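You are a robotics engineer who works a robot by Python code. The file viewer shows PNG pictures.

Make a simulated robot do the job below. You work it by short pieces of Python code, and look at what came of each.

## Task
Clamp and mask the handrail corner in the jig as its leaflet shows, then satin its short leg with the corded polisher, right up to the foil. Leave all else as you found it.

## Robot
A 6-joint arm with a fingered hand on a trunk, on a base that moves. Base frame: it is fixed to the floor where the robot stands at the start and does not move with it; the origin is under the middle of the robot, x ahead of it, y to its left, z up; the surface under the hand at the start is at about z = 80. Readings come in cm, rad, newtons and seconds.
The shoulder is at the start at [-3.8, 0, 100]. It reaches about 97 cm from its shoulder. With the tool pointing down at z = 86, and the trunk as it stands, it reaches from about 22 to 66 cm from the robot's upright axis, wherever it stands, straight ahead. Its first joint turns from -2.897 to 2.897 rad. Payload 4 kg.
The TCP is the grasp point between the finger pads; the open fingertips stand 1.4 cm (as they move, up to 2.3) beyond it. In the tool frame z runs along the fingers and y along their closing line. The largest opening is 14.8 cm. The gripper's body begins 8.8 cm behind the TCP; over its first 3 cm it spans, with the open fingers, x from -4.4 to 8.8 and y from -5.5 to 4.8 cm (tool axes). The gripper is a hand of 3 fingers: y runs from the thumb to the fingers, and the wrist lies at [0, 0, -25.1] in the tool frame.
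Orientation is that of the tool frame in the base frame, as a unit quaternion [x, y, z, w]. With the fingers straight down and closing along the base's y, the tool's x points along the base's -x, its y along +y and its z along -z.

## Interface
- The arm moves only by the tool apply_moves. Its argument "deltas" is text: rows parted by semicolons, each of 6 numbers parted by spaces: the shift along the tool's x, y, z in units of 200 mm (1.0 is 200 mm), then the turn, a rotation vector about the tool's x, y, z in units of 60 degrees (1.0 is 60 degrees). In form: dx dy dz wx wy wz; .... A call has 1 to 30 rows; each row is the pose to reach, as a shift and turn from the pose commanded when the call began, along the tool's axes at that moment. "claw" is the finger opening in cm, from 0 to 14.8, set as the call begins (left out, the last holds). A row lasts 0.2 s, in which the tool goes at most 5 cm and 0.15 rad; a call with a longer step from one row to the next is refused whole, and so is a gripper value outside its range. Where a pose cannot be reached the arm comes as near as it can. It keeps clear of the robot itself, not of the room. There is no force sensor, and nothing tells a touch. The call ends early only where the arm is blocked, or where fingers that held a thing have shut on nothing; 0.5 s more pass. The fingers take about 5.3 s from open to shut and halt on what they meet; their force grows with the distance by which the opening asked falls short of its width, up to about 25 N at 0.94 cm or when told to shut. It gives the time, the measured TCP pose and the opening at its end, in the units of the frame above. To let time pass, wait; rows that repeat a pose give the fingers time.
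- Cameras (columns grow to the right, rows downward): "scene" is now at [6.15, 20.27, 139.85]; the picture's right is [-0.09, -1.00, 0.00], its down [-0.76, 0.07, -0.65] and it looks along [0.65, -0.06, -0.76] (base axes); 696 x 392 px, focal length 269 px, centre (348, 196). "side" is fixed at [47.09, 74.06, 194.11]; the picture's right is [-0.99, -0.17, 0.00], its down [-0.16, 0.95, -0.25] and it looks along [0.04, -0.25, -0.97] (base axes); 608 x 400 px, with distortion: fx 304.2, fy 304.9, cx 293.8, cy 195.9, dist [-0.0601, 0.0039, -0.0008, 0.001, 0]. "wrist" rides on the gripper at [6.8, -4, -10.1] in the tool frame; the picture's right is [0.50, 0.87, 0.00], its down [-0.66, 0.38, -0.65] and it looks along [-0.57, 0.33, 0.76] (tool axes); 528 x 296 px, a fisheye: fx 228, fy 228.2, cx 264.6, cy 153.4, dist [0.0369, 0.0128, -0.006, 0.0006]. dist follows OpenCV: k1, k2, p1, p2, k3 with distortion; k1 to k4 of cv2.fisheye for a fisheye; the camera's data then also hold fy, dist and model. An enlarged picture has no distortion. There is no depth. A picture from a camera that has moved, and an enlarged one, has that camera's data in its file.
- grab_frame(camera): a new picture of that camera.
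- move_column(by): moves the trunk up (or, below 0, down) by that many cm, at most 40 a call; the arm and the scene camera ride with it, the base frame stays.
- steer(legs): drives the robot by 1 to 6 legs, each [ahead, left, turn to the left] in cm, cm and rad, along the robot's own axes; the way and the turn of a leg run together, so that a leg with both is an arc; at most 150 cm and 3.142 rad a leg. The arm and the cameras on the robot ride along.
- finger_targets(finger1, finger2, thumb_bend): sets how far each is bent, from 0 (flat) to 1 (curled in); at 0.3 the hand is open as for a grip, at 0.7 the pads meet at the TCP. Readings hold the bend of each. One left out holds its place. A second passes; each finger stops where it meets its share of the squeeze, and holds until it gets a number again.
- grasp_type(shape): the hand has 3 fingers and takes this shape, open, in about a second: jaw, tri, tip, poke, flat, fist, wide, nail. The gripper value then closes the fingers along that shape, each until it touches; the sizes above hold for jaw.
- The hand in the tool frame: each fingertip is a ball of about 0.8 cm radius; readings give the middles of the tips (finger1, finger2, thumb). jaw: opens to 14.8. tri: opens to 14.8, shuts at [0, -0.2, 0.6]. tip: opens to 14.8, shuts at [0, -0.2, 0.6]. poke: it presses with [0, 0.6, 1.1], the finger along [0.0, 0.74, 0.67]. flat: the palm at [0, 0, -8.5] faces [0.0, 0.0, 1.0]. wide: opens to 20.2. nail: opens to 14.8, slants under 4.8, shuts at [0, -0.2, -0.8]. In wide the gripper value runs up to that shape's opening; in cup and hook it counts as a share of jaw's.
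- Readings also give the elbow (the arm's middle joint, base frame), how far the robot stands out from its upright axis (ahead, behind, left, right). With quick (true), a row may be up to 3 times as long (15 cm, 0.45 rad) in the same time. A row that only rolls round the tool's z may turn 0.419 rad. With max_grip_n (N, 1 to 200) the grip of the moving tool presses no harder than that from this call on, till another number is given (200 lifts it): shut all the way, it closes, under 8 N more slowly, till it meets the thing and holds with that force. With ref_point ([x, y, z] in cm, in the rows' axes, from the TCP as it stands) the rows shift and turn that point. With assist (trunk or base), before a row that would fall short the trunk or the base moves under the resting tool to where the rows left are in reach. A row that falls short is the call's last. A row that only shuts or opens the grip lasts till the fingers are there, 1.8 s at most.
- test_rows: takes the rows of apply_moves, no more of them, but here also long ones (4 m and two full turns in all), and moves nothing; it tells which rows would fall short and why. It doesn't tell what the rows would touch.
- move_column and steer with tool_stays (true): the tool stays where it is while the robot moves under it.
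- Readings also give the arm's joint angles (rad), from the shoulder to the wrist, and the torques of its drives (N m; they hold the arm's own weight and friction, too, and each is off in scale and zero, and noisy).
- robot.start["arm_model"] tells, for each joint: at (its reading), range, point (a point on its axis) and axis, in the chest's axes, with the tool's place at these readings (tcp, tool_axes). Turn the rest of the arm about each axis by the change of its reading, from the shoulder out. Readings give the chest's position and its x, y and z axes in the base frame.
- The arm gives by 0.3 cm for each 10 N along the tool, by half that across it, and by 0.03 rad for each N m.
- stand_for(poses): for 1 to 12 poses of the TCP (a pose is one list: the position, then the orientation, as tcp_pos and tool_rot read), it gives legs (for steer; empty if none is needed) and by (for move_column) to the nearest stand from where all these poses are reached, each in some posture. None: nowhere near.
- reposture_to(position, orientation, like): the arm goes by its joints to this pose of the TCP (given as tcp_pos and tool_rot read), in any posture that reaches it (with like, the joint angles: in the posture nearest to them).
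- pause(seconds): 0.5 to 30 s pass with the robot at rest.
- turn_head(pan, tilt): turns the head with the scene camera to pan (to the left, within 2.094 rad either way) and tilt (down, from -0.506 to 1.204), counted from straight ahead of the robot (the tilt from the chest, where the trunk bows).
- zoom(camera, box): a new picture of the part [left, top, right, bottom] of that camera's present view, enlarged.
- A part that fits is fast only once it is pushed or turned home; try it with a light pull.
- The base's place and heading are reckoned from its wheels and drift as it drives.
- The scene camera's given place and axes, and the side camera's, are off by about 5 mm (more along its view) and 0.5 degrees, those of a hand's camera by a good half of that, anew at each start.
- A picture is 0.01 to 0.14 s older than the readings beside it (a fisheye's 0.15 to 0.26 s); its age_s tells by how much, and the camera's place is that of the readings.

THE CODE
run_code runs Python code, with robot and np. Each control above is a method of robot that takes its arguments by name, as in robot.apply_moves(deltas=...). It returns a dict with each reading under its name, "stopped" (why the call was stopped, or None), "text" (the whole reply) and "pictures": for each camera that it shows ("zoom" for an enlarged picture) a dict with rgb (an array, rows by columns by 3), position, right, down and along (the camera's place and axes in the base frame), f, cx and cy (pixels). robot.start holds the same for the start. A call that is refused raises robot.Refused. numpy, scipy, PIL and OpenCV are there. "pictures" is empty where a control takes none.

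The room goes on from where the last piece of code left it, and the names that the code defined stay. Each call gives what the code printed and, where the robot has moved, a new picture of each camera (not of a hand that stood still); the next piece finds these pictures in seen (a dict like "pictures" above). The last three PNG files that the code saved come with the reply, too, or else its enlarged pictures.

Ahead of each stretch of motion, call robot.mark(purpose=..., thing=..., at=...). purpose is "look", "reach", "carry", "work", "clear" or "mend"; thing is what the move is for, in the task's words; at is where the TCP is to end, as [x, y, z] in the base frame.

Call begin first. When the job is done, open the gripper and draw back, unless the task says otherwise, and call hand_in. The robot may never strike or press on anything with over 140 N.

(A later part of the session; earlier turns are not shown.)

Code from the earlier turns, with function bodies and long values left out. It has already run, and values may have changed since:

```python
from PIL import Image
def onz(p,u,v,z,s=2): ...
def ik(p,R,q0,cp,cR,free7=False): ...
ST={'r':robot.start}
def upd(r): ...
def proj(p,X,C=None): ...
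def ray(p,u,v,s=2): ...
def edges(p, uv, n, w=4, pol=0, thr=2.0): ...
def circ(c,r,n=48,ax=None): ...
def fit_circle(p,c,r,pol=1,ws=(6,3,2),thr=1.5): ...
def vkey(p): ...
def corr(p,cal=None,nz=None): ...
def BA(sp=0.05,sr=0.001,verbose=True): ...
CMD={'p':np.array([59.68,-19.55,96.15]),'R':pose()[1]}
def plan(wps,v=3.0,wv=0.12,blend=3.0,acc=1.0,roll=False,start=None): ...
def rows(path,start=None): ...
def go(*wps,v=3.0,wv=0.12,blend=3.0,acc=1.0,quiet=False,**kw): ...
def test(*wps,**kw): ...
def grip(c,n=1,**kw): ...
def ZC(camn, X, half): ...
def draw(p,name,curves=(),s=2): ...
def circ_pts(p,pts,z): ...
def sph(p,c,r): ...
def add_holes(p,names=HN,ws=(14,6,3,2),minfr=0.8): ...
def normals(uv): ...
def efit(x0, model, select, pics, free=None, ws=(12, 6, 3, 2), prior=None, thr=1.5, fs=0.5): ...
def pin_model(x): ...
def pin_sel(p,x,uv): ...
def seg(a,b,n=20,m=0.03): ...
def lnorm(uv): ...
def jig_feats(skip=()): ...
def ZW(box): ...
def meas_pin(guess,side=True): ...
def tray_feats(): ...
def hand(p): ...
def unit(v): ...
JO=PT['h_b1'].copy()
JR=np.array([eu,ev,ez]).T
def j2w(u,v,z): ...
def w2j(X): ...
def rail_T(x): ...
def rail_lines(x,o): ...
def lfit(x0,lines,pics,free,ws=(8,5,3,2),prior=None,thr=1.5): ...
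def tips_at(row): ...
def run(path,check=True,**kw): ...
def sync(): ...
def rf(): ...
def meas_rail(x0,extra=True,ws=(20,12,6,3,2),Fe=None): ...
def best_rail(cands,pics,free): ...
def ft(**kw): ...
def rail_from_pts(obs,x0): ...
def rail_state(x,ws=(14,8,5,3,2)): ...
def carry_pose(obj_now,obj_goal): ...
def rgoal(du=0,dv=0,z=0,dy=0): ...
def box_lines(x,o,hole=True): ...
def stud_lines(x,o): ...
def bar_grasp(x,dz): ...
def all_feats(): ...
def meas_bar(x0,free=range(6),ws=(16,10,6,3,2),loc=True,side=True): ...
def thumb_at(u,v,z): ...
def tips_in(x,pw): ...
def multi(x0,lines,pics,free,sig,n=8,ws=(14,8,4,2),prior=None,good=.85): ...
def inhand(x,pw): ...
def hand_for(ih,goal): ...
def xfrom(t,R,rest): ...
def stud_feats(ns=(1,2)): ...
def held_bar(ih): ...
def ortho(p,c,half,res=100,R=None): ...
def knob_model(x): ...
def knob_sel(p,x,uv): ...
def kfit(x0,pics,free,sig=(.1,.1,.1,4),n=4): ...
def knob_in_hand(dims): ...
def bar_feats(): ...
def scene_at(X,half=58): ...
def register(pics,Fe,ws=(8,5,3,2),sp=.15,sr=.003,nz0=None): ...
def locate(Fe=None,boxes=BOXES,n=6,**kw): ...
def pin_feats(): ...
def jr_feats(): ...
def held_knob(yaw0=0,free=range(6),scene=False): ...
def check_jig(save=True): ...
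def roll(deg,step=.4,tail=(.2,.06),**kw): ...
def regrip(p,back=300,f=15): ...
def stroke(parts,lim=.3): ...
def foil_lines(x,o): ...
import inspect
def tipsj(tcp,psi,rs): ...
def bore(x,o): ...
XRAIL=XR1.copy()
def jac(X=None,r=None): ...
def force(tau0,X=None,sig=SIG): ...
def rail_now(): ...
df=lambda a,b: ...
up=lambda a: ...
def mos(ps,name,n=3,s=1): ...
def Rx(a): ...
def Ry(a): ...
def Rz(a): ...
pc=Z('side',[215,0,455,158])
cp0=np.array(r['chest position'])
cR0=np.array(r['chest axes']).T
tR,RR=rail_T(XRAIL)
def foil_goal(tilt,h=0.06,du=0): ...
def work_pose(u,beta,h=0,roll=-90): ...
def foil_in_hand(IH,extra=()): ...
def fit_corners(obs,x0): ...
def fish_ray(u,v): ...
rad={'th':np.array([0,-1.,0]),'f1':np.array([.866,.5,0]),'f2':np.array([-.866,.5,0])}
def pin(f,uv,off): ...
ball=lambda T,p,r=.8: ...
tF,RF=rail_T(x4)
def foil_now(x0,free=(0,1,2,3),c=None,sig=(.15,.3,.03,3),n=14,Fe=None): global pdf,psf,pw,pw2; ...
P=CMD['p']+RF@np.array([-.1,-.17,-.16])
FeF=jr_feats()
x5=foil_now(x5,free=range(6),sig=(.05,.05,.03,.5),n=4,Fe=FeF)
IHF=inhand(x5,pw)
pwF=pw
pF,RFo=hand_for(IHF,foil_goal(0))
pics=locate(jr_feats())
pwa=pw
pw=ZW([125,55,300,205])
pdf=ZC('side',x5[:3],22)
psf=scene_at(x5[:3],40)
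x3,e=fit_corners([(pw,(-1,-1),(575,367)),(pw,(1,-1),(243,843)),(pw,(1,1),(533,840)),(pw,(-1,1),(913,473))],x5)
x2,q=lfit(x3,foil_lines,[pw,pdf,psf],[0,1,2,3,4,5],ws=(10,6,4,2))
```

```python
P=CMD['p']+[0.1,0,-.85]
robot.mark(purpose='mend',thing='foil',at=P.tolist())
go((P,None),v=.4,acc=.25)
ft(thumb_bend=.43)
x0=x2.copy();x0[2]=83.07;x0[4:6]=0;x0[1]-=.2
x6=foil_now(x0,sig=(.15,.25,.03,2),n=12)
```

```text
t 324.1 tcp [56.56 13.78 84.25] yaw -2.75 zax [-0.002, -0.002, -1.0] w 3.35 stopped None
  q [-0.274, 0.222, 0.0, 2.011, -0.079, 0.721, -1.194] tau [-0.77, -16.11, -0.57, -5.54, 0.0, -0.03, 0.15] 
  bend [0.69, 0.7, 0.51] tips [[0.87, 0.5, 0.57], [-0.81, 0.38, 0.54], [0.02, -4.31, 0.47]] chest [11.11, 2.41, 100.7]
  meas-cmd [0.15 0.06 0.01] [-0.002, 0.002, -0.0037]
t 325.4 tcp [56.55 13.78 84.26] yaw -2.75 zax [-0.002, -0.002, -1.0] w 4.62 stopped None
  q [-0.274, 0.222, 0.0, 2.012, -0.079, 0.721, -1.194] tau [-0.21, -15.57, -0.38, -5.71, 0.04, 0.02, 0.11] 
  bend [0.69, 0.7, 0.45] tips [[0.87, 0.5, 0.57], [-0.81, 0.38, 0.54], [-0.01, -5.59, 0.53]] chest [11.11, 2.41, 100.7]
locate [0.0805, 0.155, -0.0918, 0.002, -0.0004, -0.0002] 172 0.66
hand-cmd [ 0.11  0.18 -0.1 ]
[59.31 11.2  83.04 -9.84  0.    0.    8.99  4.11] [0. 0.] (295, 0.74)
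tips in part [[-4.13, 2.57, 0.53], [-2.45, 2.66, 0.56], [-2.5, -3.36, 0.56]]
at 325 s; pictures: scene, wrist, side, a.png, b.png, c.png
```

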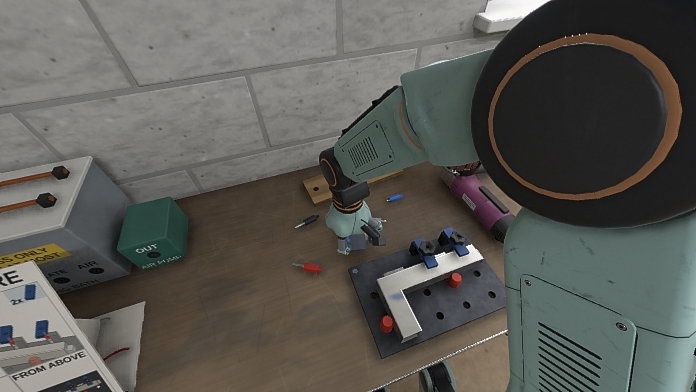

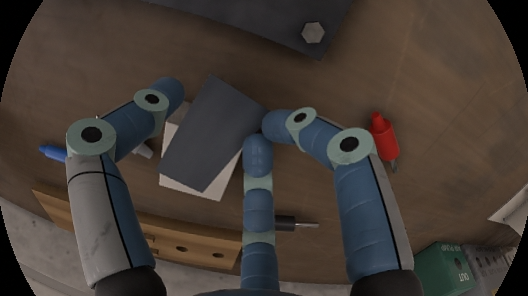

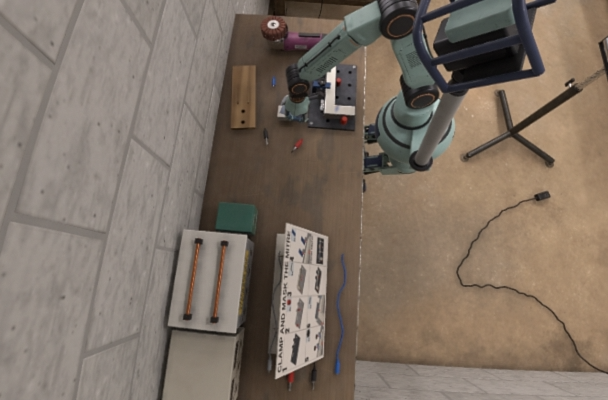

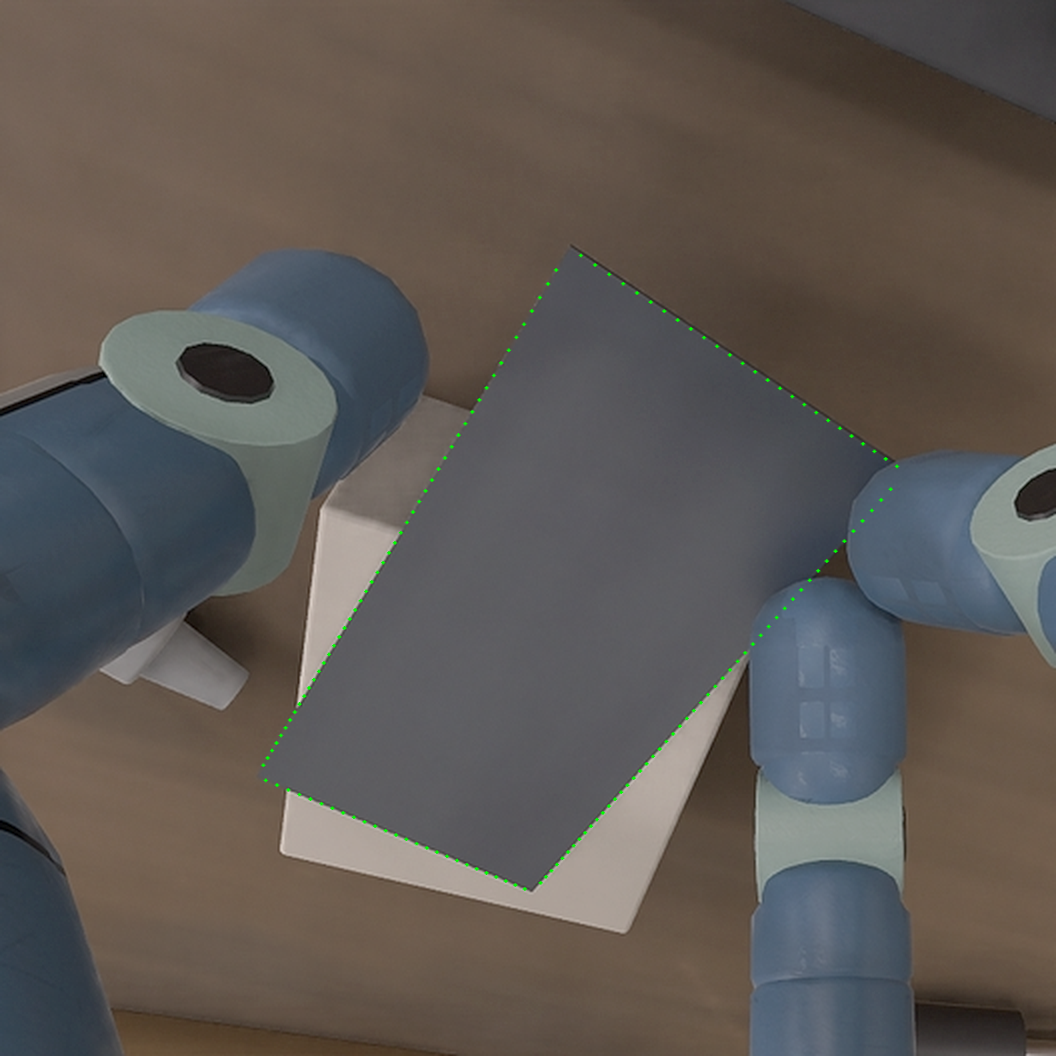

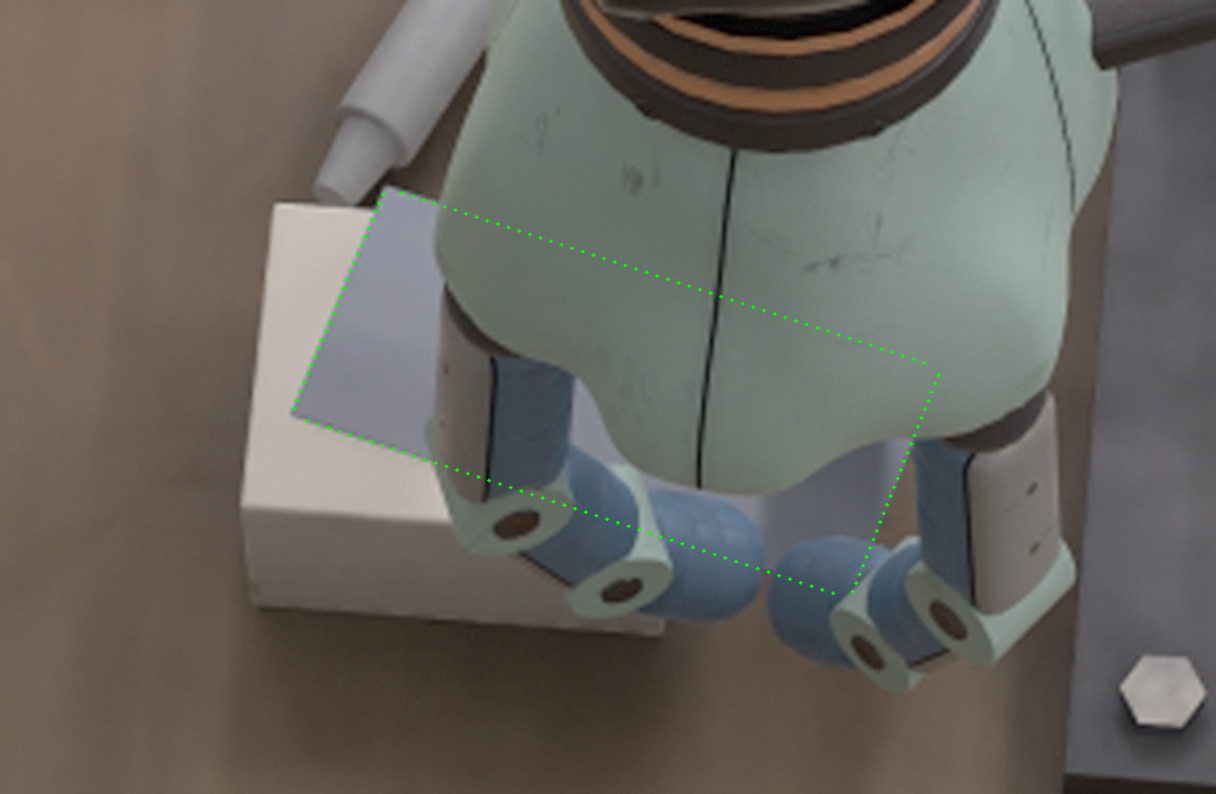

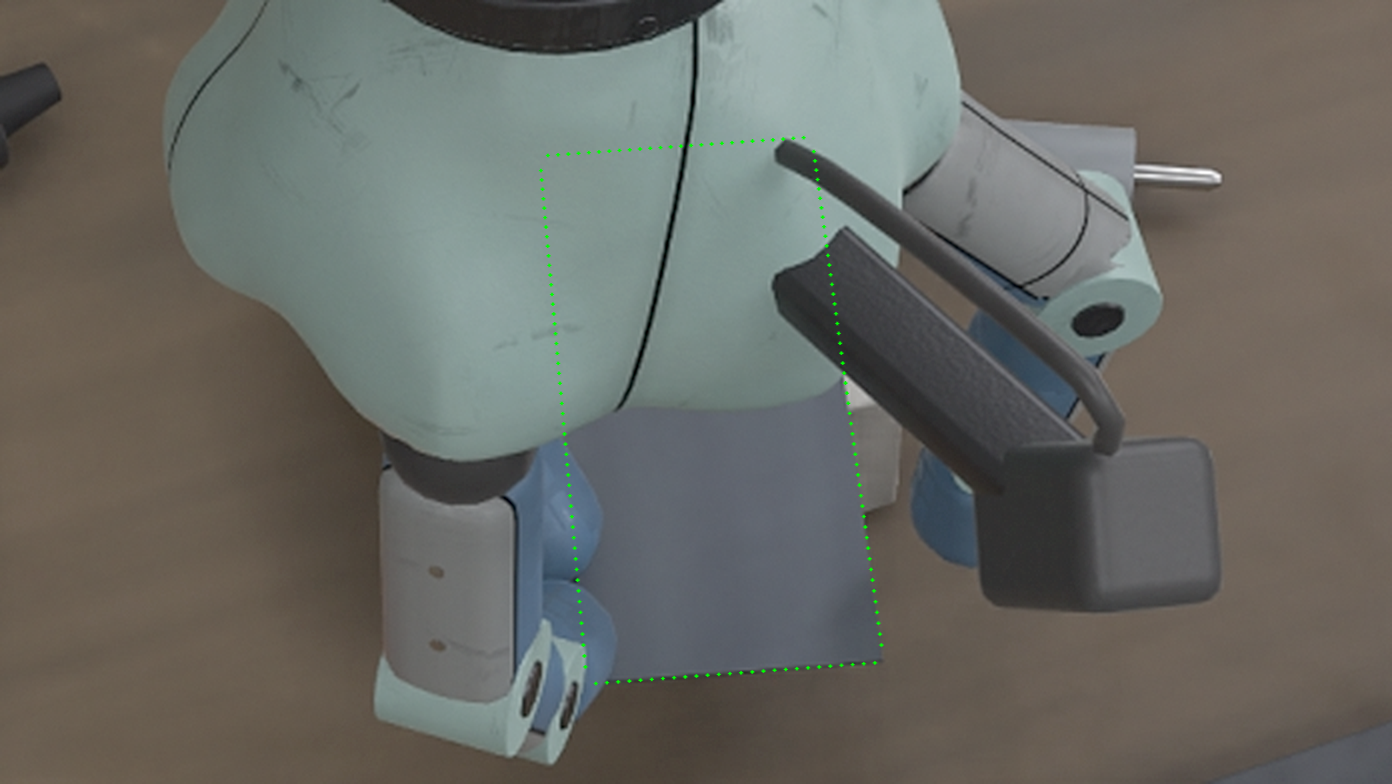

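```python
FT={'f':np.array([[.8,2.5,-.8,4.0,-4.05],[1,2.67,-.8,4.18,-4.06],[3.1,4.72,-.98,5.67,-4.43],[5,6.24,-1.3,6.52,-4.81],[5.55,6.66,-1.37,6.64,-4.94],[8.2,8.3,-1.65,7.0,-5.0]]),
    'th':np.array([[.8,2.0,-1.33,4.3,-4.1],[1,2.15,-1.34,4.44,-4.13],[3.1,4.04,-1.47,5.84,-4.43],[5,5.48,-1.62,6.67,-4.88],[5.55,6.01,-1.67,6.82,-4.98],[8.2,7.8,-1.65,7.1,-5.1]])}
def hand_spheres(rs=(1,1,3)):
    out=[]
    for nm,rt in zip(('f1','f2','th'),rs):
        Tb=FT['th' if nm=='th' else 'f'];a=[np.interp(rt,Tb[:,0],Tb[:,k]) for k in range(1,5)]
        P=[np.array(x) for x in ((rt,.6),a[:2],a[2:],(3.6,-9.7))]
        for k,(rr0,rr1) in enumerate(((.8,.95),(1.05,1.0),(1.2,1.1))):
            for s in np.linspace(0,1,5):
                x=P[k]+(P[k+1]-P[k])*s;out.append((nm+str(k),rad[nm]*x[0]+[0,0,x[1]],rr0+(rr1-rr0)*s))
        for z in(-10.5,-12.3): out.append(('palm',rad[nm]*3.2+[0,0,z],1.7))
    for z,rr in((-12.5,4.0),(-15,3.7),(-18,3.4),(-21,3.8),(-25.1,5.5)): out.append(('body%d'%-z,np.array([0,0,z]),rr))
    out.append(('cam',np.array([7.4,-4.3,-10.9]),1.9));out.append(('cam',np.array([5,-2.9,-13]),1.3))
    return [o[0] for o in out],np.array([o[1] for o in out],float),np.array([o[2] for o in out])
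def dbox(P,lo,hi):
    q=np.maximum(np.array(lo)-P,P-np.array(hi));return np.linalg.norm(np.maximum(q,0),axis=1)+np.minimum(q.max(1),0)
ENV={'bench':((-13,-34,-6),(48,200,-1.22)),'plate':((-8.2,-10.5,-1.3),(11.26,21.05,0.0)),'bolt':((8.9,18.9,0),(10.4,20.4,.5)),'long':((1.0,-7.5,0),(5.4,16.8,4)),'short':((-7.2,12.5,0),(5,16.8,4)),
 'pinL2':((-4.5,16.6,0),(-1.95,19.1,3)),'pinb1':((-1.25,-1.25,0),(1.25,1.25,3)),'fence':((5.3,9.5,0),(6.5,14.5,2.2)),'bar1':((3.2,2.7,0),(10.6,5.4,5)),'bar2':((3.2,-5.3,0),(10.6,-2.7,5)),
 'knob1':((5.1,2.2,5),(8.7,5.8,7)),'knob2':((5.1,-5.8,5),(8.7,-2.2,7)),'block':((17.5,13.5,-1.3),(24.1,18.6,1.8)),'redplug':((12.5,24.5,-1.3),(18.5,31,.8))}
def clear(p,R,rs=(1,1,3),n=4,sph=None,skip=()):
    nm,C,rr=hand_spheres(rs) if sph is None else sph;P=(p+C@R.T-JO)@JR;o=[]
    for k,(lo,hi) in ENV.items():
        if k in skip: continue
        d=dbox(P,lo,hi)-rr;i=d.argmin();o.append((round(float(d[i]),2),k,nm[i]))
    return sorted(o)[:n]
def Rlow(az,g): # pointing at azimuth az, g deg below level, fingers under, thumb on top
    return Rz(az)@Ry(g)@np.array([[0,0,1],[-1,0,0],[0,-1,0.]])
tF,RF=rail_T(x6);tF[2]=83.06;print(np.linalg.det(Rlow(0,0)),w2j(tF))
for rel,gm in ((0,35),(0,30),(-10,28),(-15,25),(-20,22),(-25,20)):
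    R=Rlow(x6[3]+rel,gm);X=tF+RF@[-3.3,0,0];p=X-R@[0,-.3,.6]
    R2=Rlow(XRAIL[3]-90+rel,18);X2=tR+RR@[-2,1.2,4.06];p2=X2-R2@[0,-.3,.6]
    print(rel,gm,clear(p,R,(1,1,3.5)),clear(p2,R2,n=3))
    for dx,dy in ((0,0),(-13,-2)):
        cp=cp0+[dx,dy,0]
        print('    ',dx,[ (q.round(2).tolist(),round(e,1)) for q,e in (ik(p,R,[-.5,.3,0,2.4,-2.3,1,0],cp,cR0),ik(p2,R2,[-.5,.3,0,2.,-1.3,1.6,0],cp,cR0))])
```

```text
1.0 [18.52 16.21  1.81]
0 35 [(0.29, 'long', 'f12'), (0.56, 'short', 'f12'), (0.67, 'plate', 'f11'), (1.17, 'fence', 'f12')] [(0.57, 'long', 'f10'), (0.57, 'short', 'f10'), (1.64, 'pinL2', 'f11')]
     0 [([-0.57, 0.3, 0.0, 2.57, -2.25, 0.95, -0.21], np.float64(2.5)), ([-0.88, 0.64, 0.0, 2.06, -0.82, 1.58, -0.13], np.float64(0.0))]
     -13 [([-0.41, 0.39, 0.0, 2.27, -2.36, 0.78, -0.32], np.float64(0.0)), ([-0.72, 0.76, 0.0, 1.67, -0.97, 1.68, -0.39], np.float64(0.0))]
0 30 [(-0.41, 'long', 'f12'), (-0.05, 'short', 'f12'), (0.45, 'plate', 'f11'), (0.85, 'fence', 'f12')] [(0.57, 'long', 'f10'), (0.57, 'short', 'f10'), (1.64, 'pinL2', 'f11')]
     0 [([-0.6, 0.39, 0.0, 2.57, -2.26, 1.1, -0.13], np.float64(3.0)), ([-0.88, 0.64, 0.0, 2.06, -0.82, 1.58, -0.13], np.float64(0.0))]
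     -13 [([-0.43, 0.44, 0.0, 2.3, -2.42, 0.92, -0.24], np.float64(0.0)), ([-0.72, 0.76, 0.0, 1.67, -0.97, 1.68, -0.39], np.float64(0.0))]
-10 28 [(0.09, 'long', 'f12'), (0.27, 'plate', 'f11'), (0.31, 'short', 'f12'), (1.05, 'redplug', 'f22')] [(0.44, 'long', 'f20'), (0.44, 'short', 'f20'), (1.89, 'plate', 'f11')]
     0 [([-0.68, 0.43, 0.0, 2.57, -2.08, 1.19, -0.07], np.float64(0.5)), ([-0.81, 0.66, 0.0, 1.96, -0.72, 1.64, -0.14], np.float64(0.0))]
     -13 [([-0.51, 0.49, 0.0, 2.22, -2.15, 1.0, -0.31], np.float64(0.0)), ([-0.67, 0.81, 0.0, 1.53, -0.86, 1.78, -0.4], np.float64(0.0))]
-15 25 [(0.11, 'plate', 'f11'), (0.66, 'redplug', 'f22'), (0.83, 'long', 'f12'), (1.05, 'short', 'f12')] [(0.37, 'long', 'f20'), (0.37, 'short', 'f20'), (1.89, 'plate', 'f11')]
     0 [([-0.72, 0.48, 0.0, 2.53, -1.98, 1.26, -0.04], np.float64(0.0)), ([-0.77, 0.67, 0.0, 1.92, -0.67, 1.66, -0.15], np.float64(0.0))]
     -13 [([-0.55, 0.54, 0.0, 2.17, -2.04, 1.09, -0.31], np.float64(0.0)), ([-0.64, 0.84, 0.0, 1.46, -0.81, 1.82, -0.4], np.float64(0.0))]
-20 22 [(-0.04, 'plate', 'f11'), (0.31, 'redplug', 'f22'), (0.77, 'bolt', 'f12'), (0.99, 'bench', 'f11')] [(0.29, 'long', 'f20'), (0.29, 'short', 'f20'), (1.89, 'plate', 'f11')]
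     0 [([-0.76, 0.53, 0.0, 2.47, -1.86, 1.32, -0.04], np.float64(0.0)), ([-0.74, 0.68, 0.0, 1.87, -0.62, 1.69, -0.14], np.float64(0.0))]
     -13 [([-0.58, 0.59, 0.0, 2.11, -1.94, 1.17, -0.31], np.float64(0.0)), ([-0.62, 0.86, 0.0, 1.39, -0.76, 1.87, -0.4], np.float64(0.0))]
-25 20 [(-0.13, 'plate', 'f11'), (-0.1, 'redplug', 'f22'), (0.22, 'bolt', 'f12'), (0.92, 'bench', 'f11')] [(0.21, 'long', 'f20'), (0.21, 'short', 'f20'), (1.68, 'bolt', 'f22')]
     0 [([-0.78, 0.57, 0.0, 2.4, -1.75, 1.35, -0.05], np.float64(0.0)), ([-0.7, 0.7, 0.0, 1.83, -0.57, 1.72, -0.14], np.float64(0.0))]
     -13 [([-0.61, 0.64, 0.0, 2.05, -1.84, 1.24, -0.33], np.float64(0.0)), ([-0.59, 0.89, 0.0, 1.32, -0.71, 1.92, -0.39], np.float64(0.0))]
at 325 s; pictures: none, as the robot has not moved
```

```python
REL=-16;GM=32;RP=Rlow(x6[3]+REL,GM);PAIR=np.array([0,.45,.57])
PP=tF+RF@[-4.5+.8,0,-1.0]-RP@PAIR;print(PP,clear(PP,RP,(1,1,3)))
for d in ([-1,0,0],[-2,0,.1],[-2,0,1],[-2,0,3]): print(d,clear(PP+Rz(x6[3]+REL)@d,RP,(1,1,3)))
robot.mark(purpose='reach',thing='foil',at=PP.tolist())
go((CMD['p']+[0,.5,.1],None),(CMD['p']+[-.3,.5,1.5],None),(CMD['p']+[-2.0,0,4.5],None),v=1.2,acc=.4,blend=.6,max_grip_n=10)
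r=upd(robot.steer(legs=[[-13,-3,0]],tool_stays=True));print(r['text']);sync()
pics=locate(jr_feats());print('hand-cmd',hand(pics[0])[0]-CMD['p'])
```

```text
[55.44 11.94 82.74] [(0.05, 'plate', 'f11'), (0.86, 'redplug', 'f22'), (0.92, 'long', 'f12'), (0.95, 'bench', 'f11')]
[-1, 0, 0] [(-0.23, 'plate', 'f11'), (0.56, 'redplug', 'f22'), (0.73, 'long', 'f12'), (0.94, 'short', 'f12')]
[-2, 0, 0.1] [(-0.17, 'plate', 'f11'), (0.58, 'long', 'f12'), (0.79, 'bolt', 'f11'), (0.82, 'short', 'f12')]
[-2, 0, 1] [(0.58, 'long', 'f12'), (0.73, 'plate', 'f11'), (0.82, 'short', 'f12'), (1.2, 'bolt', 'f11')]
[-2, 0, 3] [(1.0, 'long', 'f12'), (1.34, 'short', 'f12'), (2.72, 'bolt', 'f11'), (2.73, 'plate', 'f11')]
t 327.3 tcp [54.63 13.71 88.72] yaw -2.64 zax [-0.0, -0.002, -1.0] w 4.87 stopped None
  q [-0.293, 0.103, 0.0, 2.035, -0.077, 0.817, -1.182] tau [0.32, -13.77, -0.38, -6.32, 0.11, 0.07, 0.05] 
  bend [0.69, 0.7, 0.45] tips [[0.87, 0.5, 0.57], [-0.81, 0.38, 0.54], [0.0, -5.85, 0.66]] chest [11.11, 2.41, 100.7]
  meas-cmd [ 0.22 -0.01 -0.02] [-0.002, 0.0, -0.0017]
time_s: 330.7
tcp_pos: [54.66, 13.72, 88.85]
tool_rot: [0.024, 1.0, -0.001, -0.001]
gripper_width: 4.87
shape: fingers
bend: [0.69, 0.7, 0.45]
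fingertips: [[0.87, 0.5, 0.57], [-0.81, 0.38, 0.54], [0.0, -5.85, 0.66]]
joint angles: [-0.278, 0.405, 0.0, 1.534, -0.063, 1.016, -1.216]
joint torques: [-0.59, -20.45, -0.48, -6.85, 0.01, 0.01, 0.14]
elbow: [24.7, 4.7, 128.92]
trunk travel left (down, up): [-15.0, 16.7]
robot x, y, heading: [4.91, -0.52, -0.003]
stands out: [55.2, 31.5, 35.1, 26.0]
chest position: [-1.74, -0.49, 100.59]
chest axes: [[0.9805, 0.0006, -0.1963], [-0.0007, 1.0, -0.0001], [0.1963, 0.0003, 0.9805]]
head pan, tilt: [-0.248, 0.86]
sync [ 0.07  0.04 -0.02] [0.0022, -0.0003, -0.0002]
locate [-0.1242, 0.2105, -0.0019, 0.0007, 0.0019, -0.0021] 274 0.8
hand-cmd [-0.23  0.07 -0.05]
at 331 s; pictures: scene, wrist, side, 1185_zoom.png, 1186_zoom.png, 1187_zoom.png
```

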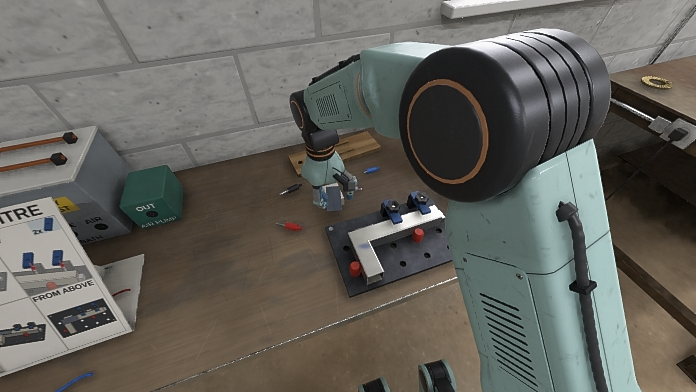

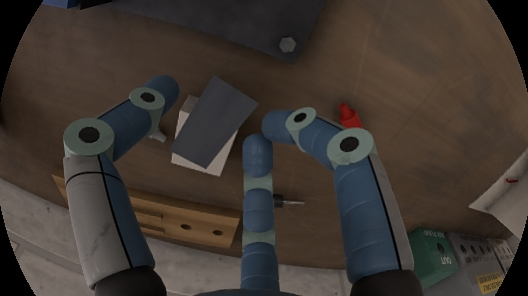

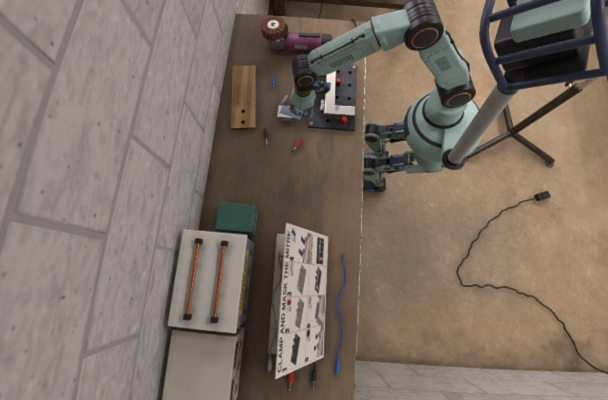

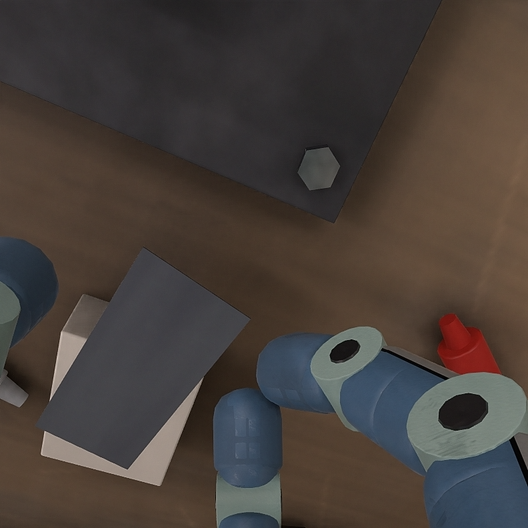

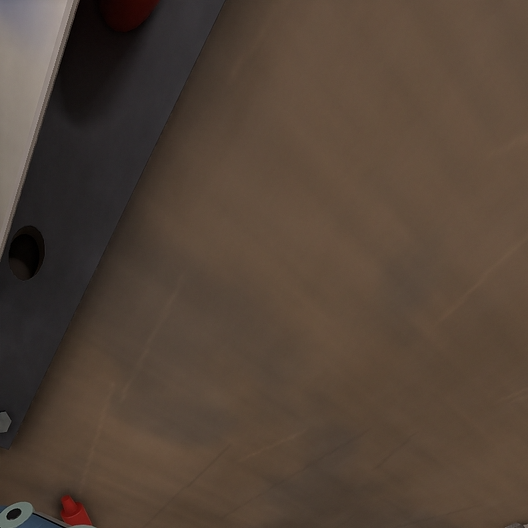

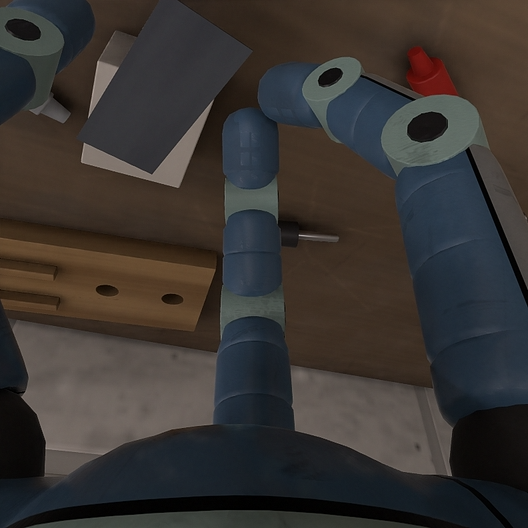

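```python
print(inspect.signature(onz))
RPL=[onz(ray(pc,*uv),80.9) for uv in ((437,707),(428,720),(405,748),(393,762))];print(RPL,[w2j(x) for x in RPL])
ENV.pop('redplug',None);CAPS={'redplug':(RPL[1],RPL[2],.95),'redtail':(RPL[0],RPL[3],.45)}
def dseg(P,a,b): t=np.clip((P-a)@(b-a)/((b-a)@(b-a)),0,1);return np.linalg.norm(P-a-t[:,None]*(b-a),axis=1)
def clear(p,R,rs=(1,1,3),n=4,sph=None,skip=(),foil=None):
    nm,C,rr=hand_spheres(rs) if sph is None else sph;Pw=p+C@R.T;P=(Pw-JO)@JR;o=[]
    ds={k:dbox(P,lo,hi) for k,(lo,hi) in ENV.items()};ds.update({k:dseg(Pw,a,b)-c for k,(a,b,c) in CAPS.items()})
    if foil is not None: ds['foil']=dbox((Pw-foil[0])@foil[1],(-4.5,-2.055,-.04),(4.5,2.055,.02))
    for k,d in ds.items():
        if k in skip: continue
        d=d-rr;i=d.argmin();o.append((round(float(d[i]),2),k,nm[i]))
    return sorted(o)[:n]
for REL,GM,RO in ((-16,35,-6),(-12,36,-6),(-16,35,6)):
    RP=Rlow(x6[3]+REL,GM)@Rz(RO);print(REL,GM,RO)
    for s,z in ((-1.5,2.5),(-1.35,0),(-1.0,-.7),(-.2,-1.02),(.8,-1.02)):
        p=tF+RF@[-4.5+s,0,z]-RP@PAIR;print('  ',s,z,clear(p,RP,(1,1,3.3),foil=(tF,RF),n=5))
```

```text
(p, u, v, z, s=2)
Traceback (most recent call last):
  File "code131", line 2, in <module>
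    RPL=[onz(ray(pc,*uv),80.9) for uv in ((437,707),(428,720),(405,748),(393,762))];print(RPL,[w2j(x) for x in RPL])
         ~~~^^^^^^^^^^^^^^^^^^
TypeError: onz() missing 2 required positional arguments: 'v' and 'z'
at 331 s; pictures: none, as the robot has not moved
```

```python
RPL=[onz(pc,*uv,80.9) for uv in ((437,707),(428,720),(405,748),(393,762))];print(RPL,[w2j(x) for x in RPL])
ENV.pop('redplug',None);CAPS={'redplug':(RPL[1],RPL[2],.95),'redtail':(RPL[0],RPL[3],.45)}
def dseg(P,a,b): t=np.clip((P-a)@(b-a)/((b-a)@(b-a)),0,1);return np.linalg.norm(P-a-t[:,None]*(b-a),axis=1)
def clear(p,R,rs=(1,1,3),n=4,sph=None,skip=(),foil=None):
    nm,C,rr=hand_spheres(rs) if sph is None else sph;Pw=p+C@R.T;P=(Pw-JO)@JR;o=[]
    ds={k:dbox(P,lo,hi) for k,(lo,hi) in ENV.items()};ds.update({k:dseg(Pw,a,b)-c for k,(a,b,c) in CAPS.items()})
    if foil is not None: ds['foil']=dbox((Pw-foil[0])@foil[1],(-4.5,-2.055,-.04),(4.5,2.055,.02))
    for k,d in ds.items():
        if k in skip: continue
        d=d-rr;i=d.argmin();o.append((round(float(d[i]),2),k,nm[i]))
    return sorted(o)[:n]
for REL,GM,RO in ((-16,35,-6),(-12,36,-6),(-16,35,6)):
    RP=Rlow(x6[3]+REL,GM)@Rz(RO);print(REL,GM,RO)
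    for s,z in ((-1.5,2.5),(-1.35,0),(-1.0,-.7),(-.2,-1.02),(.8,-1.02)):
        p=tF+RF@[-4.5+s,0,z]-RP@PAIR;print('  ',s,z,clear(p,RP,(1,1,3.3),foil=(tF,RF),n=5))
```

```text
[array([53.12, 21.29, 80.9 ]), array([53.67, 22.59, 80.9 ]), array([55.15, 25.42, 80.9 ]), array([55.92, 26.84, 80.9 ])] [array([13.28, 26.82, -0.35]), array([13.95, 28.06, -0.35]), array([15.68, 30.75, -0.35]), array([16.58, 32.09, -0.35])]
-16 35 -6
   -1.5 2.5 [(1.26, 'long', 'f12'), (1.53, 'short', 'f12'), (1.89, 'foil', 'f20'), (3.12, 'bolt', 'f21'), (3.24, 'fence', 'f12')]
   -1.35 0 [(-0.08, 'long', 'f12'), (0.23, 'short', 'f12'), (0.37, 'foil', 'f20'), (1.02, 'plate', 'f11'), (1.26, 'bolt', 'f21')]
   -1.0 -0.7 [(0.1, 'long', 'f12'), (0.32, 'plate', 'f11'), (0.34, 'foil', 'f20'), (0.38, 'short', 'f12'), (1.14, 'bench', 'f21')]
   -0.2 -1.02 [(0.02, 'plate', 'f11'), (0.24, 'foil', 'f10'), (0.34, 'long', 'f12'), (0.63, 'short', 'f12'), (0.82, 'bench', 'f21')]
   0.8 -1.02 [(0.03, 'foil', 'f10'), (0.4, 'plate', 'f11'), (0.82, 'bench', 'f21'), (0.99, 'long', 'f12'), (1.22, 'short', 'f12')]
-12 36 -6
   -1.5 2.5 [(1.39, 'long', 'f12'), (1.65, 'short', 'f12'), (1.92, 'foil', 'f20'), (3.05, 'bolt', 'f21'), (3.12, 'fence', 'f12')]
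   -1.35 0 [(-0.22, 'long', 'f12'), (0.15, 'short', 'f12'), (0.43, 'foil', 'f20'), (0.95, 'plate', 'f21'), (1.11, 'bolt', 'f21')]
   -1.0 -0.7 [(-0.16, 'long', 'f12'), (0.0, 'short', 'f12'), (0.35, 'plate', 'f11'), (0.38, 'foil', 'f20'), (0.93, 'bolt', 'f21')]
   -0.2 -1.02 [(0.04, 'long', 'f12'), (0.07, 'plate', 'f11'), (0.22, 'foil', 'f10'), (0.4, 'short', 'f12'), (0.86, 'bench', 'f21')]
   0.8 -1.02 [(-0.01, 'foil', 'f10'), (0.46, 'plate', 'f11'), (0.68, 'long', 'f12'), (0.86, 'bench', 'f21'), (0.94, 'short', 'f12')]
-16 35 6
   -1.5 2.5 [(0.76, 'long', 'f12'), (1.05, 'short', 'f12'), (1.98, 'foil', 'f20'), (3.05, 'fence', 'f12'), (3.12, 'plate', 'f11')]
   -1.35 0 [(0.17, 'long', 'f12'), (0.27, 'foil', 'f20'), (0.39, 'short', 'f12'), (0.62, 'plate', 'f11'), (1.4, 'bolt', 'f11')]
   -1.0 -0.7 [(-0.08, 'plate', 'f11'), (0.16, 'foil', 'f20'), (0.28, 'long', 'f12'), (0.56, 'short', 'f12'), (1.14, 'bench', 'f11')]
   -0.2 -1.02 [(-0.39, 'plate', 'f11'), (0.08, 'foil', 'f20'), (0.63, 'long', 'f12'), (0.82, 'bench', 'f11'), (0.84, 'short', 'f12')]
   0.8 -1.02 [(-0.11, 'foil', 'f20'), (-0.08, 'plate', 'f11'), (0.82, 'bench', 'f11'), (1.06, 'long', 'f12'), (1.26, 'block', 'f20')]
at 331 s; pictures: none, as the robot has not moved
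```

```python
res=[]
for REL in (-12,-16,-20,-25):
  for GM in (22,26,30):
    for RO in (0,-5,-9):
      for yy in (0,.4):
        RP=Rlow(x6[3]+REL,GM)@Rz(RO);tz=max((RP@np.array([a,0,0]))[2] for a in(-.85,.85));cs=[]
        for y in (4.2,3,2,1,yy): cs+=clear(tF+RF@[-4.5+1.0,y,-.92-tz]-RP@PAIR,RP,(1,1,3.3),n=2)
        res.append((min(cs),REL,GM,RO,yy))
for r_ in sorted(res,reverse=True)[:30]: print(r_)
```

```text
((0.18, 'redtail', 'f22'), -12, 30, -5, 0.4)
((0.18, 'redtail', 'f22'), -12, 30, -5, 0)
((0.11, 'redplug', 'f22'), -16, 30, -5, 0.4)
((0.11, 'redplug', 'f22'), -16, 30, -5, 0)
((0.08, 'bolt', 'f12'), -12, 30, 0, 0.4)
((0.08, 'bolt', 'f12'), -12, 30, 0, 0)
((0.08, 'bolt', 'f12'), -16, 30, 0, 0.4)
((0.08, 'bolt', 'f12'), -16, 30, 0, 0)
((0.05, 'bolt', 'f11'), -20, 30, 0, 0.4)
((0.05, 'bolt', 'f11'), -20, 30, 0, 0)
((0.04, 'redplug', 'f22'), -25, 30, -5, 0.4)
((0.04, 'redplug', 'f22'), -25, 30, -5, 0)
((0.03, 'bolt', 'f11'), -25, 30, 0, 0.4)
((0.03, 'bolt', 'f11'), -25, 30, 0, 0)
((0.02, 'redplug', 'f22'), -20, 30, -5, 0.4)
((0.02, 'redplug', 'f22'), -20, 30, -5, 0)
((-0.06, 'redtail', 'f22'), -12, 30, -9, 0.4)
((-0.06, 'redtail', 'f22'), -12, 30, -9, 0)
((-0.07, 'redtail', 'f22'), -16, 30, -9, 0.4)
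((-0.07, 'redtail', 'f22'), -16, 30, -9, 0)
((-0.17, 'redtail', 'f22'), -12, 26, -5, 0.4)
((-0.17, 'redtail', 'f22'), -12, 26, -5, 0)
((-0.17, 'redplug', 'f22'), -16, 26, -5, 0.4)
((-0.17, 'redplug', 'f22'), -16, 26, -5, 0)
((-0.17, 'redplug', 'f22'), -20, 30, -9, 0.4)
((-0.17, 'redplug', 'f22'), -20, 30, -9, 0)
((-0.2, 'redplug', 'f22'), -25, 30, -9, 0.4)
((-0.2, 'redplug', 'f22'), -25, 30, -9, 0)
((-0.26, 'redplug', 'f22'), -25, 26, -5, 0.4)
((-0.26, 'redplug', 'f22'), -25, 26, -5, 0)
at 331 s; pictures: none, as the robot has not moved
```

```python
for REL,GM,RO in ((-16,29,-5),(-22,28,-5),(-16,32,-5)):
    RP=Rlow(x6[3]+REL,GM)@Rz(RO);tz=max((RP@np.array([a,0,0]))[2] for a in(-.85,.85));print(REL,GM,RO,round(tz,2))
    for s in (-1.2,-.8,-.4,0,.5,1.0):
        row=[]
        for y in (0,.5,1,2,2.5,3,3.5,4):
            c=clear(tF+RF@[-4.5+s,y,-.92-tz]-RP@PAIR,RP,(1,1,3.3),n=1)[0]
            f=min([x[0] for z in np.arange(-.9,1,.3) for x in clear(tF+RF@[-4.5+s,y,z]-RP@PAIR,RP,(1,1,3.3),n=20,foil=(tF,RF)) if x[1]=='foil'])
            row.append('%5.2f%s%s'%(c[0],c[1][:2],'*' if f>.25 else ' '))
        print('%5.1f'%s,*row)
```

```text
-16 29 -5 0.06
 -1.2 -0.16pl  -0.16pl  -0.16pl  -0.27bo* -0.39bo* -0.39bo* -0.38bo* -0.34bo*
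 -0.8 -0.16pl  -0.16pl  -0.16pl  -0.20bo  -0.34bo  -0.28bo  -0.20bo* -0.12bo*
 -0.4 -0.16pl  -0.15pl  -0.12pl  -0.02pl  -0.12bo  -0.12bo  -0.12bo  -0.10bo*
  0.0 -0.08pl  -0.02pl   0.05pl   0.07bo  -0.09bo  -0.07bo  -0.02bo   0.04bo 
  0.5  0.11pl   0.12pl   0.14pl   0.23pl   0.13bo   0.15bo   0.15bo   0.07re 
  1.0  0.21pl   0.27pl   0.33pl   0.35bo   0.21bo   0.21bo   0.21bo   0.14re 
-22 28 -5 0.07
 -1.2 -0.18pl  -0.18pl  -0.18pl  -0.43bo* -0.43bo* -0.43bo* -0.43bo* -0.30bo*
 -0.8 -0.18pl  -0.18pl  -0.18pl  -0.41bo  -0.41bo* -0.37bo* -0.30bo* -0.17bo*
 -0.4 -0.18pl  -0.18pl  -0.17pl  -0.26bo  -0.22bo  -0.18bo  -0.18bo  -0.09bo*
  0.0 -0.15pl  -0.10pl  -0.04pl  -0.16bo  -0.17bo  -0.15bo  -0.11bo  -0.11re*
  0.5  0.07pl   0.07pl   0.08pl  -0.03bo  -0.00bo   0.08bo   0.07re  -0.14re 
  1.0  0.13pl   0.18pl   0.24pl   0.10bo   0.10bo   0.13bo   0.13bo  -0.04re 
-16 32 -5 0.06
 -1.2 -0.08pl  -0.08pl  -0.08pl  -0.16bo* -0.27bo* -0.27bo* -0.25bo* -0.22bo*
 -0.8 -0.08pl  -0.08pl  -0.08pl  -0.09bo  -0.22bo  -0.16bo  -0.10bo* -0.02bo*
 -0.4 -0.08pl  -0.07pl  -0.04pl   0.05pl  -0.01bo   0.04bo   0.05bo   0.06bo*
  0.0 -0.00pl   0.05pl   0.12pl   0.22bo   0.07bo   0.10bo   0.14bo   0.20bo 
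  0.5  0.23pl   0.24pl   0.26pl   0.35pl   0.28bo   0.32bo   0.36bo   0.34re 
  1.0  0.33pl   0.38pl   0.45pl   0.55pl   0.42bo   0.43bo   0.46bo   0.38re
at 331 s; pictures: none, as the robot has not moved
```

```python
REL,GM,RO=-16,31,-5;RP=Rlow(x6[3]+REL,GM)@Rz(RO)
OFF=np.array([-.23,.07,-.05])
def pairat(s,y,z): return tF+RF@[-4.5+s,y,z]-RP@PAIR-OFF
wps=[(pairat(-.4,4.2,3.5),RP),(pairat(-.4,4.2,.5),RP)]
pa_=plan(wps,v=1.5,wv=.12,acc=.6);print(min(clear(p,R,(1,1,5.8),n=1,foil=(tF,RF))[0] for p,R in pa_),len(pa_))
r=ST['r'];cp0=np.array(r['chest position']);cR0=np.array(r['chest axes']).T;q=np.array(r['joint angles'])
for p,R in pa_[::2]: q,e=ik(p,R,q,cp0,cR0);print(q,round(e,2))
robot.mark(purpose='reach',thing='foil',at=pairat(1,.3,-.9).tolist())
ft(thumb_bend=.58)
go(*wps,v=1.5,wv=.12,acc=.6)
def look_foil(x,free=(),n=3,sig=(.05,.05,.03,.5),Fe=None):
    global pw,pdf,psf
    pics=locate((jr_feats() if Fe is None else Fe)+([] if len(free) else [('l',L,0) for L in foil_lines(x,None)]));off=hand(pics[0])[0]-CMD['p'];print('hand-cmd',off)
    pw=ZW([170,40,350,220]);pdf=ZC('side',x[:3],26);psf=scene_at(x[:3],36)
    if len(free): x,q=multi(x,foil_lines,[pw,pdf,psf],list(free),list(sig),n=n);print(x,x[4:6]*57.3,q)
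    tips_in(x,pw);draw(pw,'a.png',foil_lines(x,None));draw(pdf,'b.png',foil_lines(x,None));draw(psf,'c.png',foil_lines(x,None));return x,off
x6[2]=83.07;_,off=look_foil(x6)
```

```text
(0.6, 'foil', 'f10') 18
[-0.29  0.4   0.    1.54 -0.08  1.01 -1.21] 0.0
[-0.35  0.39  0.    1.57 -0.25  0.97 -1.19] 0.0
[-0.43  0.38  0.    1.64 -0.48  0.93 -1.14] 0.0
[-0.5   0.38  0.    1.71 -0.72  0.89 -1.06] 0.0
[-0.56  0.38  0.    1.8  -0.99  0.87 -0.96] 0.0
[-0.61  0.39  0.    1.89 -1.26  0.88 -0.86] 0.0
[-0.64  0.41  0.    1.99 -1.53  0.92 -0.75] 0.0
[-0.65  0.44  0.    2.06 -1.75  0.98 -0.66] 0.0
[-0.65  0.49  0.    2.07 -1.8   0.99 -0.6 ] 0.0
t 331.9 tcp [54.63 13.71 88.88] yaw -2.75 zax [-0.002, -0.002, -1.0] w 2.3 stopped None
  q [-0.278, 0.405, 0.0, 1.534, -0.063, 1.016, -1.216] tau [-0.65, -20.0, -0.56, -6.93, 0.05, 0.01, 0.11] 
  bend [0.69, 0.7, 0.57] tips [[0.87, 0.5, 0.57], [-0.81, 0.38, 0.54], [0.02, -3.2, 0.56]] chest [-1.78, -0.5, 100.58]
t 335.7 tcp [55.19 16.21 84.31] yaw 73.28 zax [0.7738, -0.3698, -0.5143] w 2.25 stopped None
  q [-0.646, 0.504, 0.0, 2.065, -1.808, 0.993, -0.588] tau [-1.72, -18.87, -0.51, -4.62, -0.31, 0.7, 0.09] 
  bend [0.69, 0.7, 0.58] tips [[0.87, 0.5, 0.57], [-0.81, 0.38, 0.54], [0.02, -3.2, 0.56]] chest [-1.77, -0.5, 100.58]
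  meas-cmd [-0.02 -0.04  0.02] [0.0055, -0.0036, 0.0012]
locate [-0.1333, 0.154, -0.0247, 0.0023, 0.0038, 0.0001] 602 0.89
hand-cmd [-0.11  0.07  0.08]
tips in part [[-5.01, 3.39, 0.63], [-4.58, 5.01, 0.63], [-2.9, 3.98, 3.73]]
at 336 s; pictures: scene, wrist, side, a.png, b.png, c.png
```

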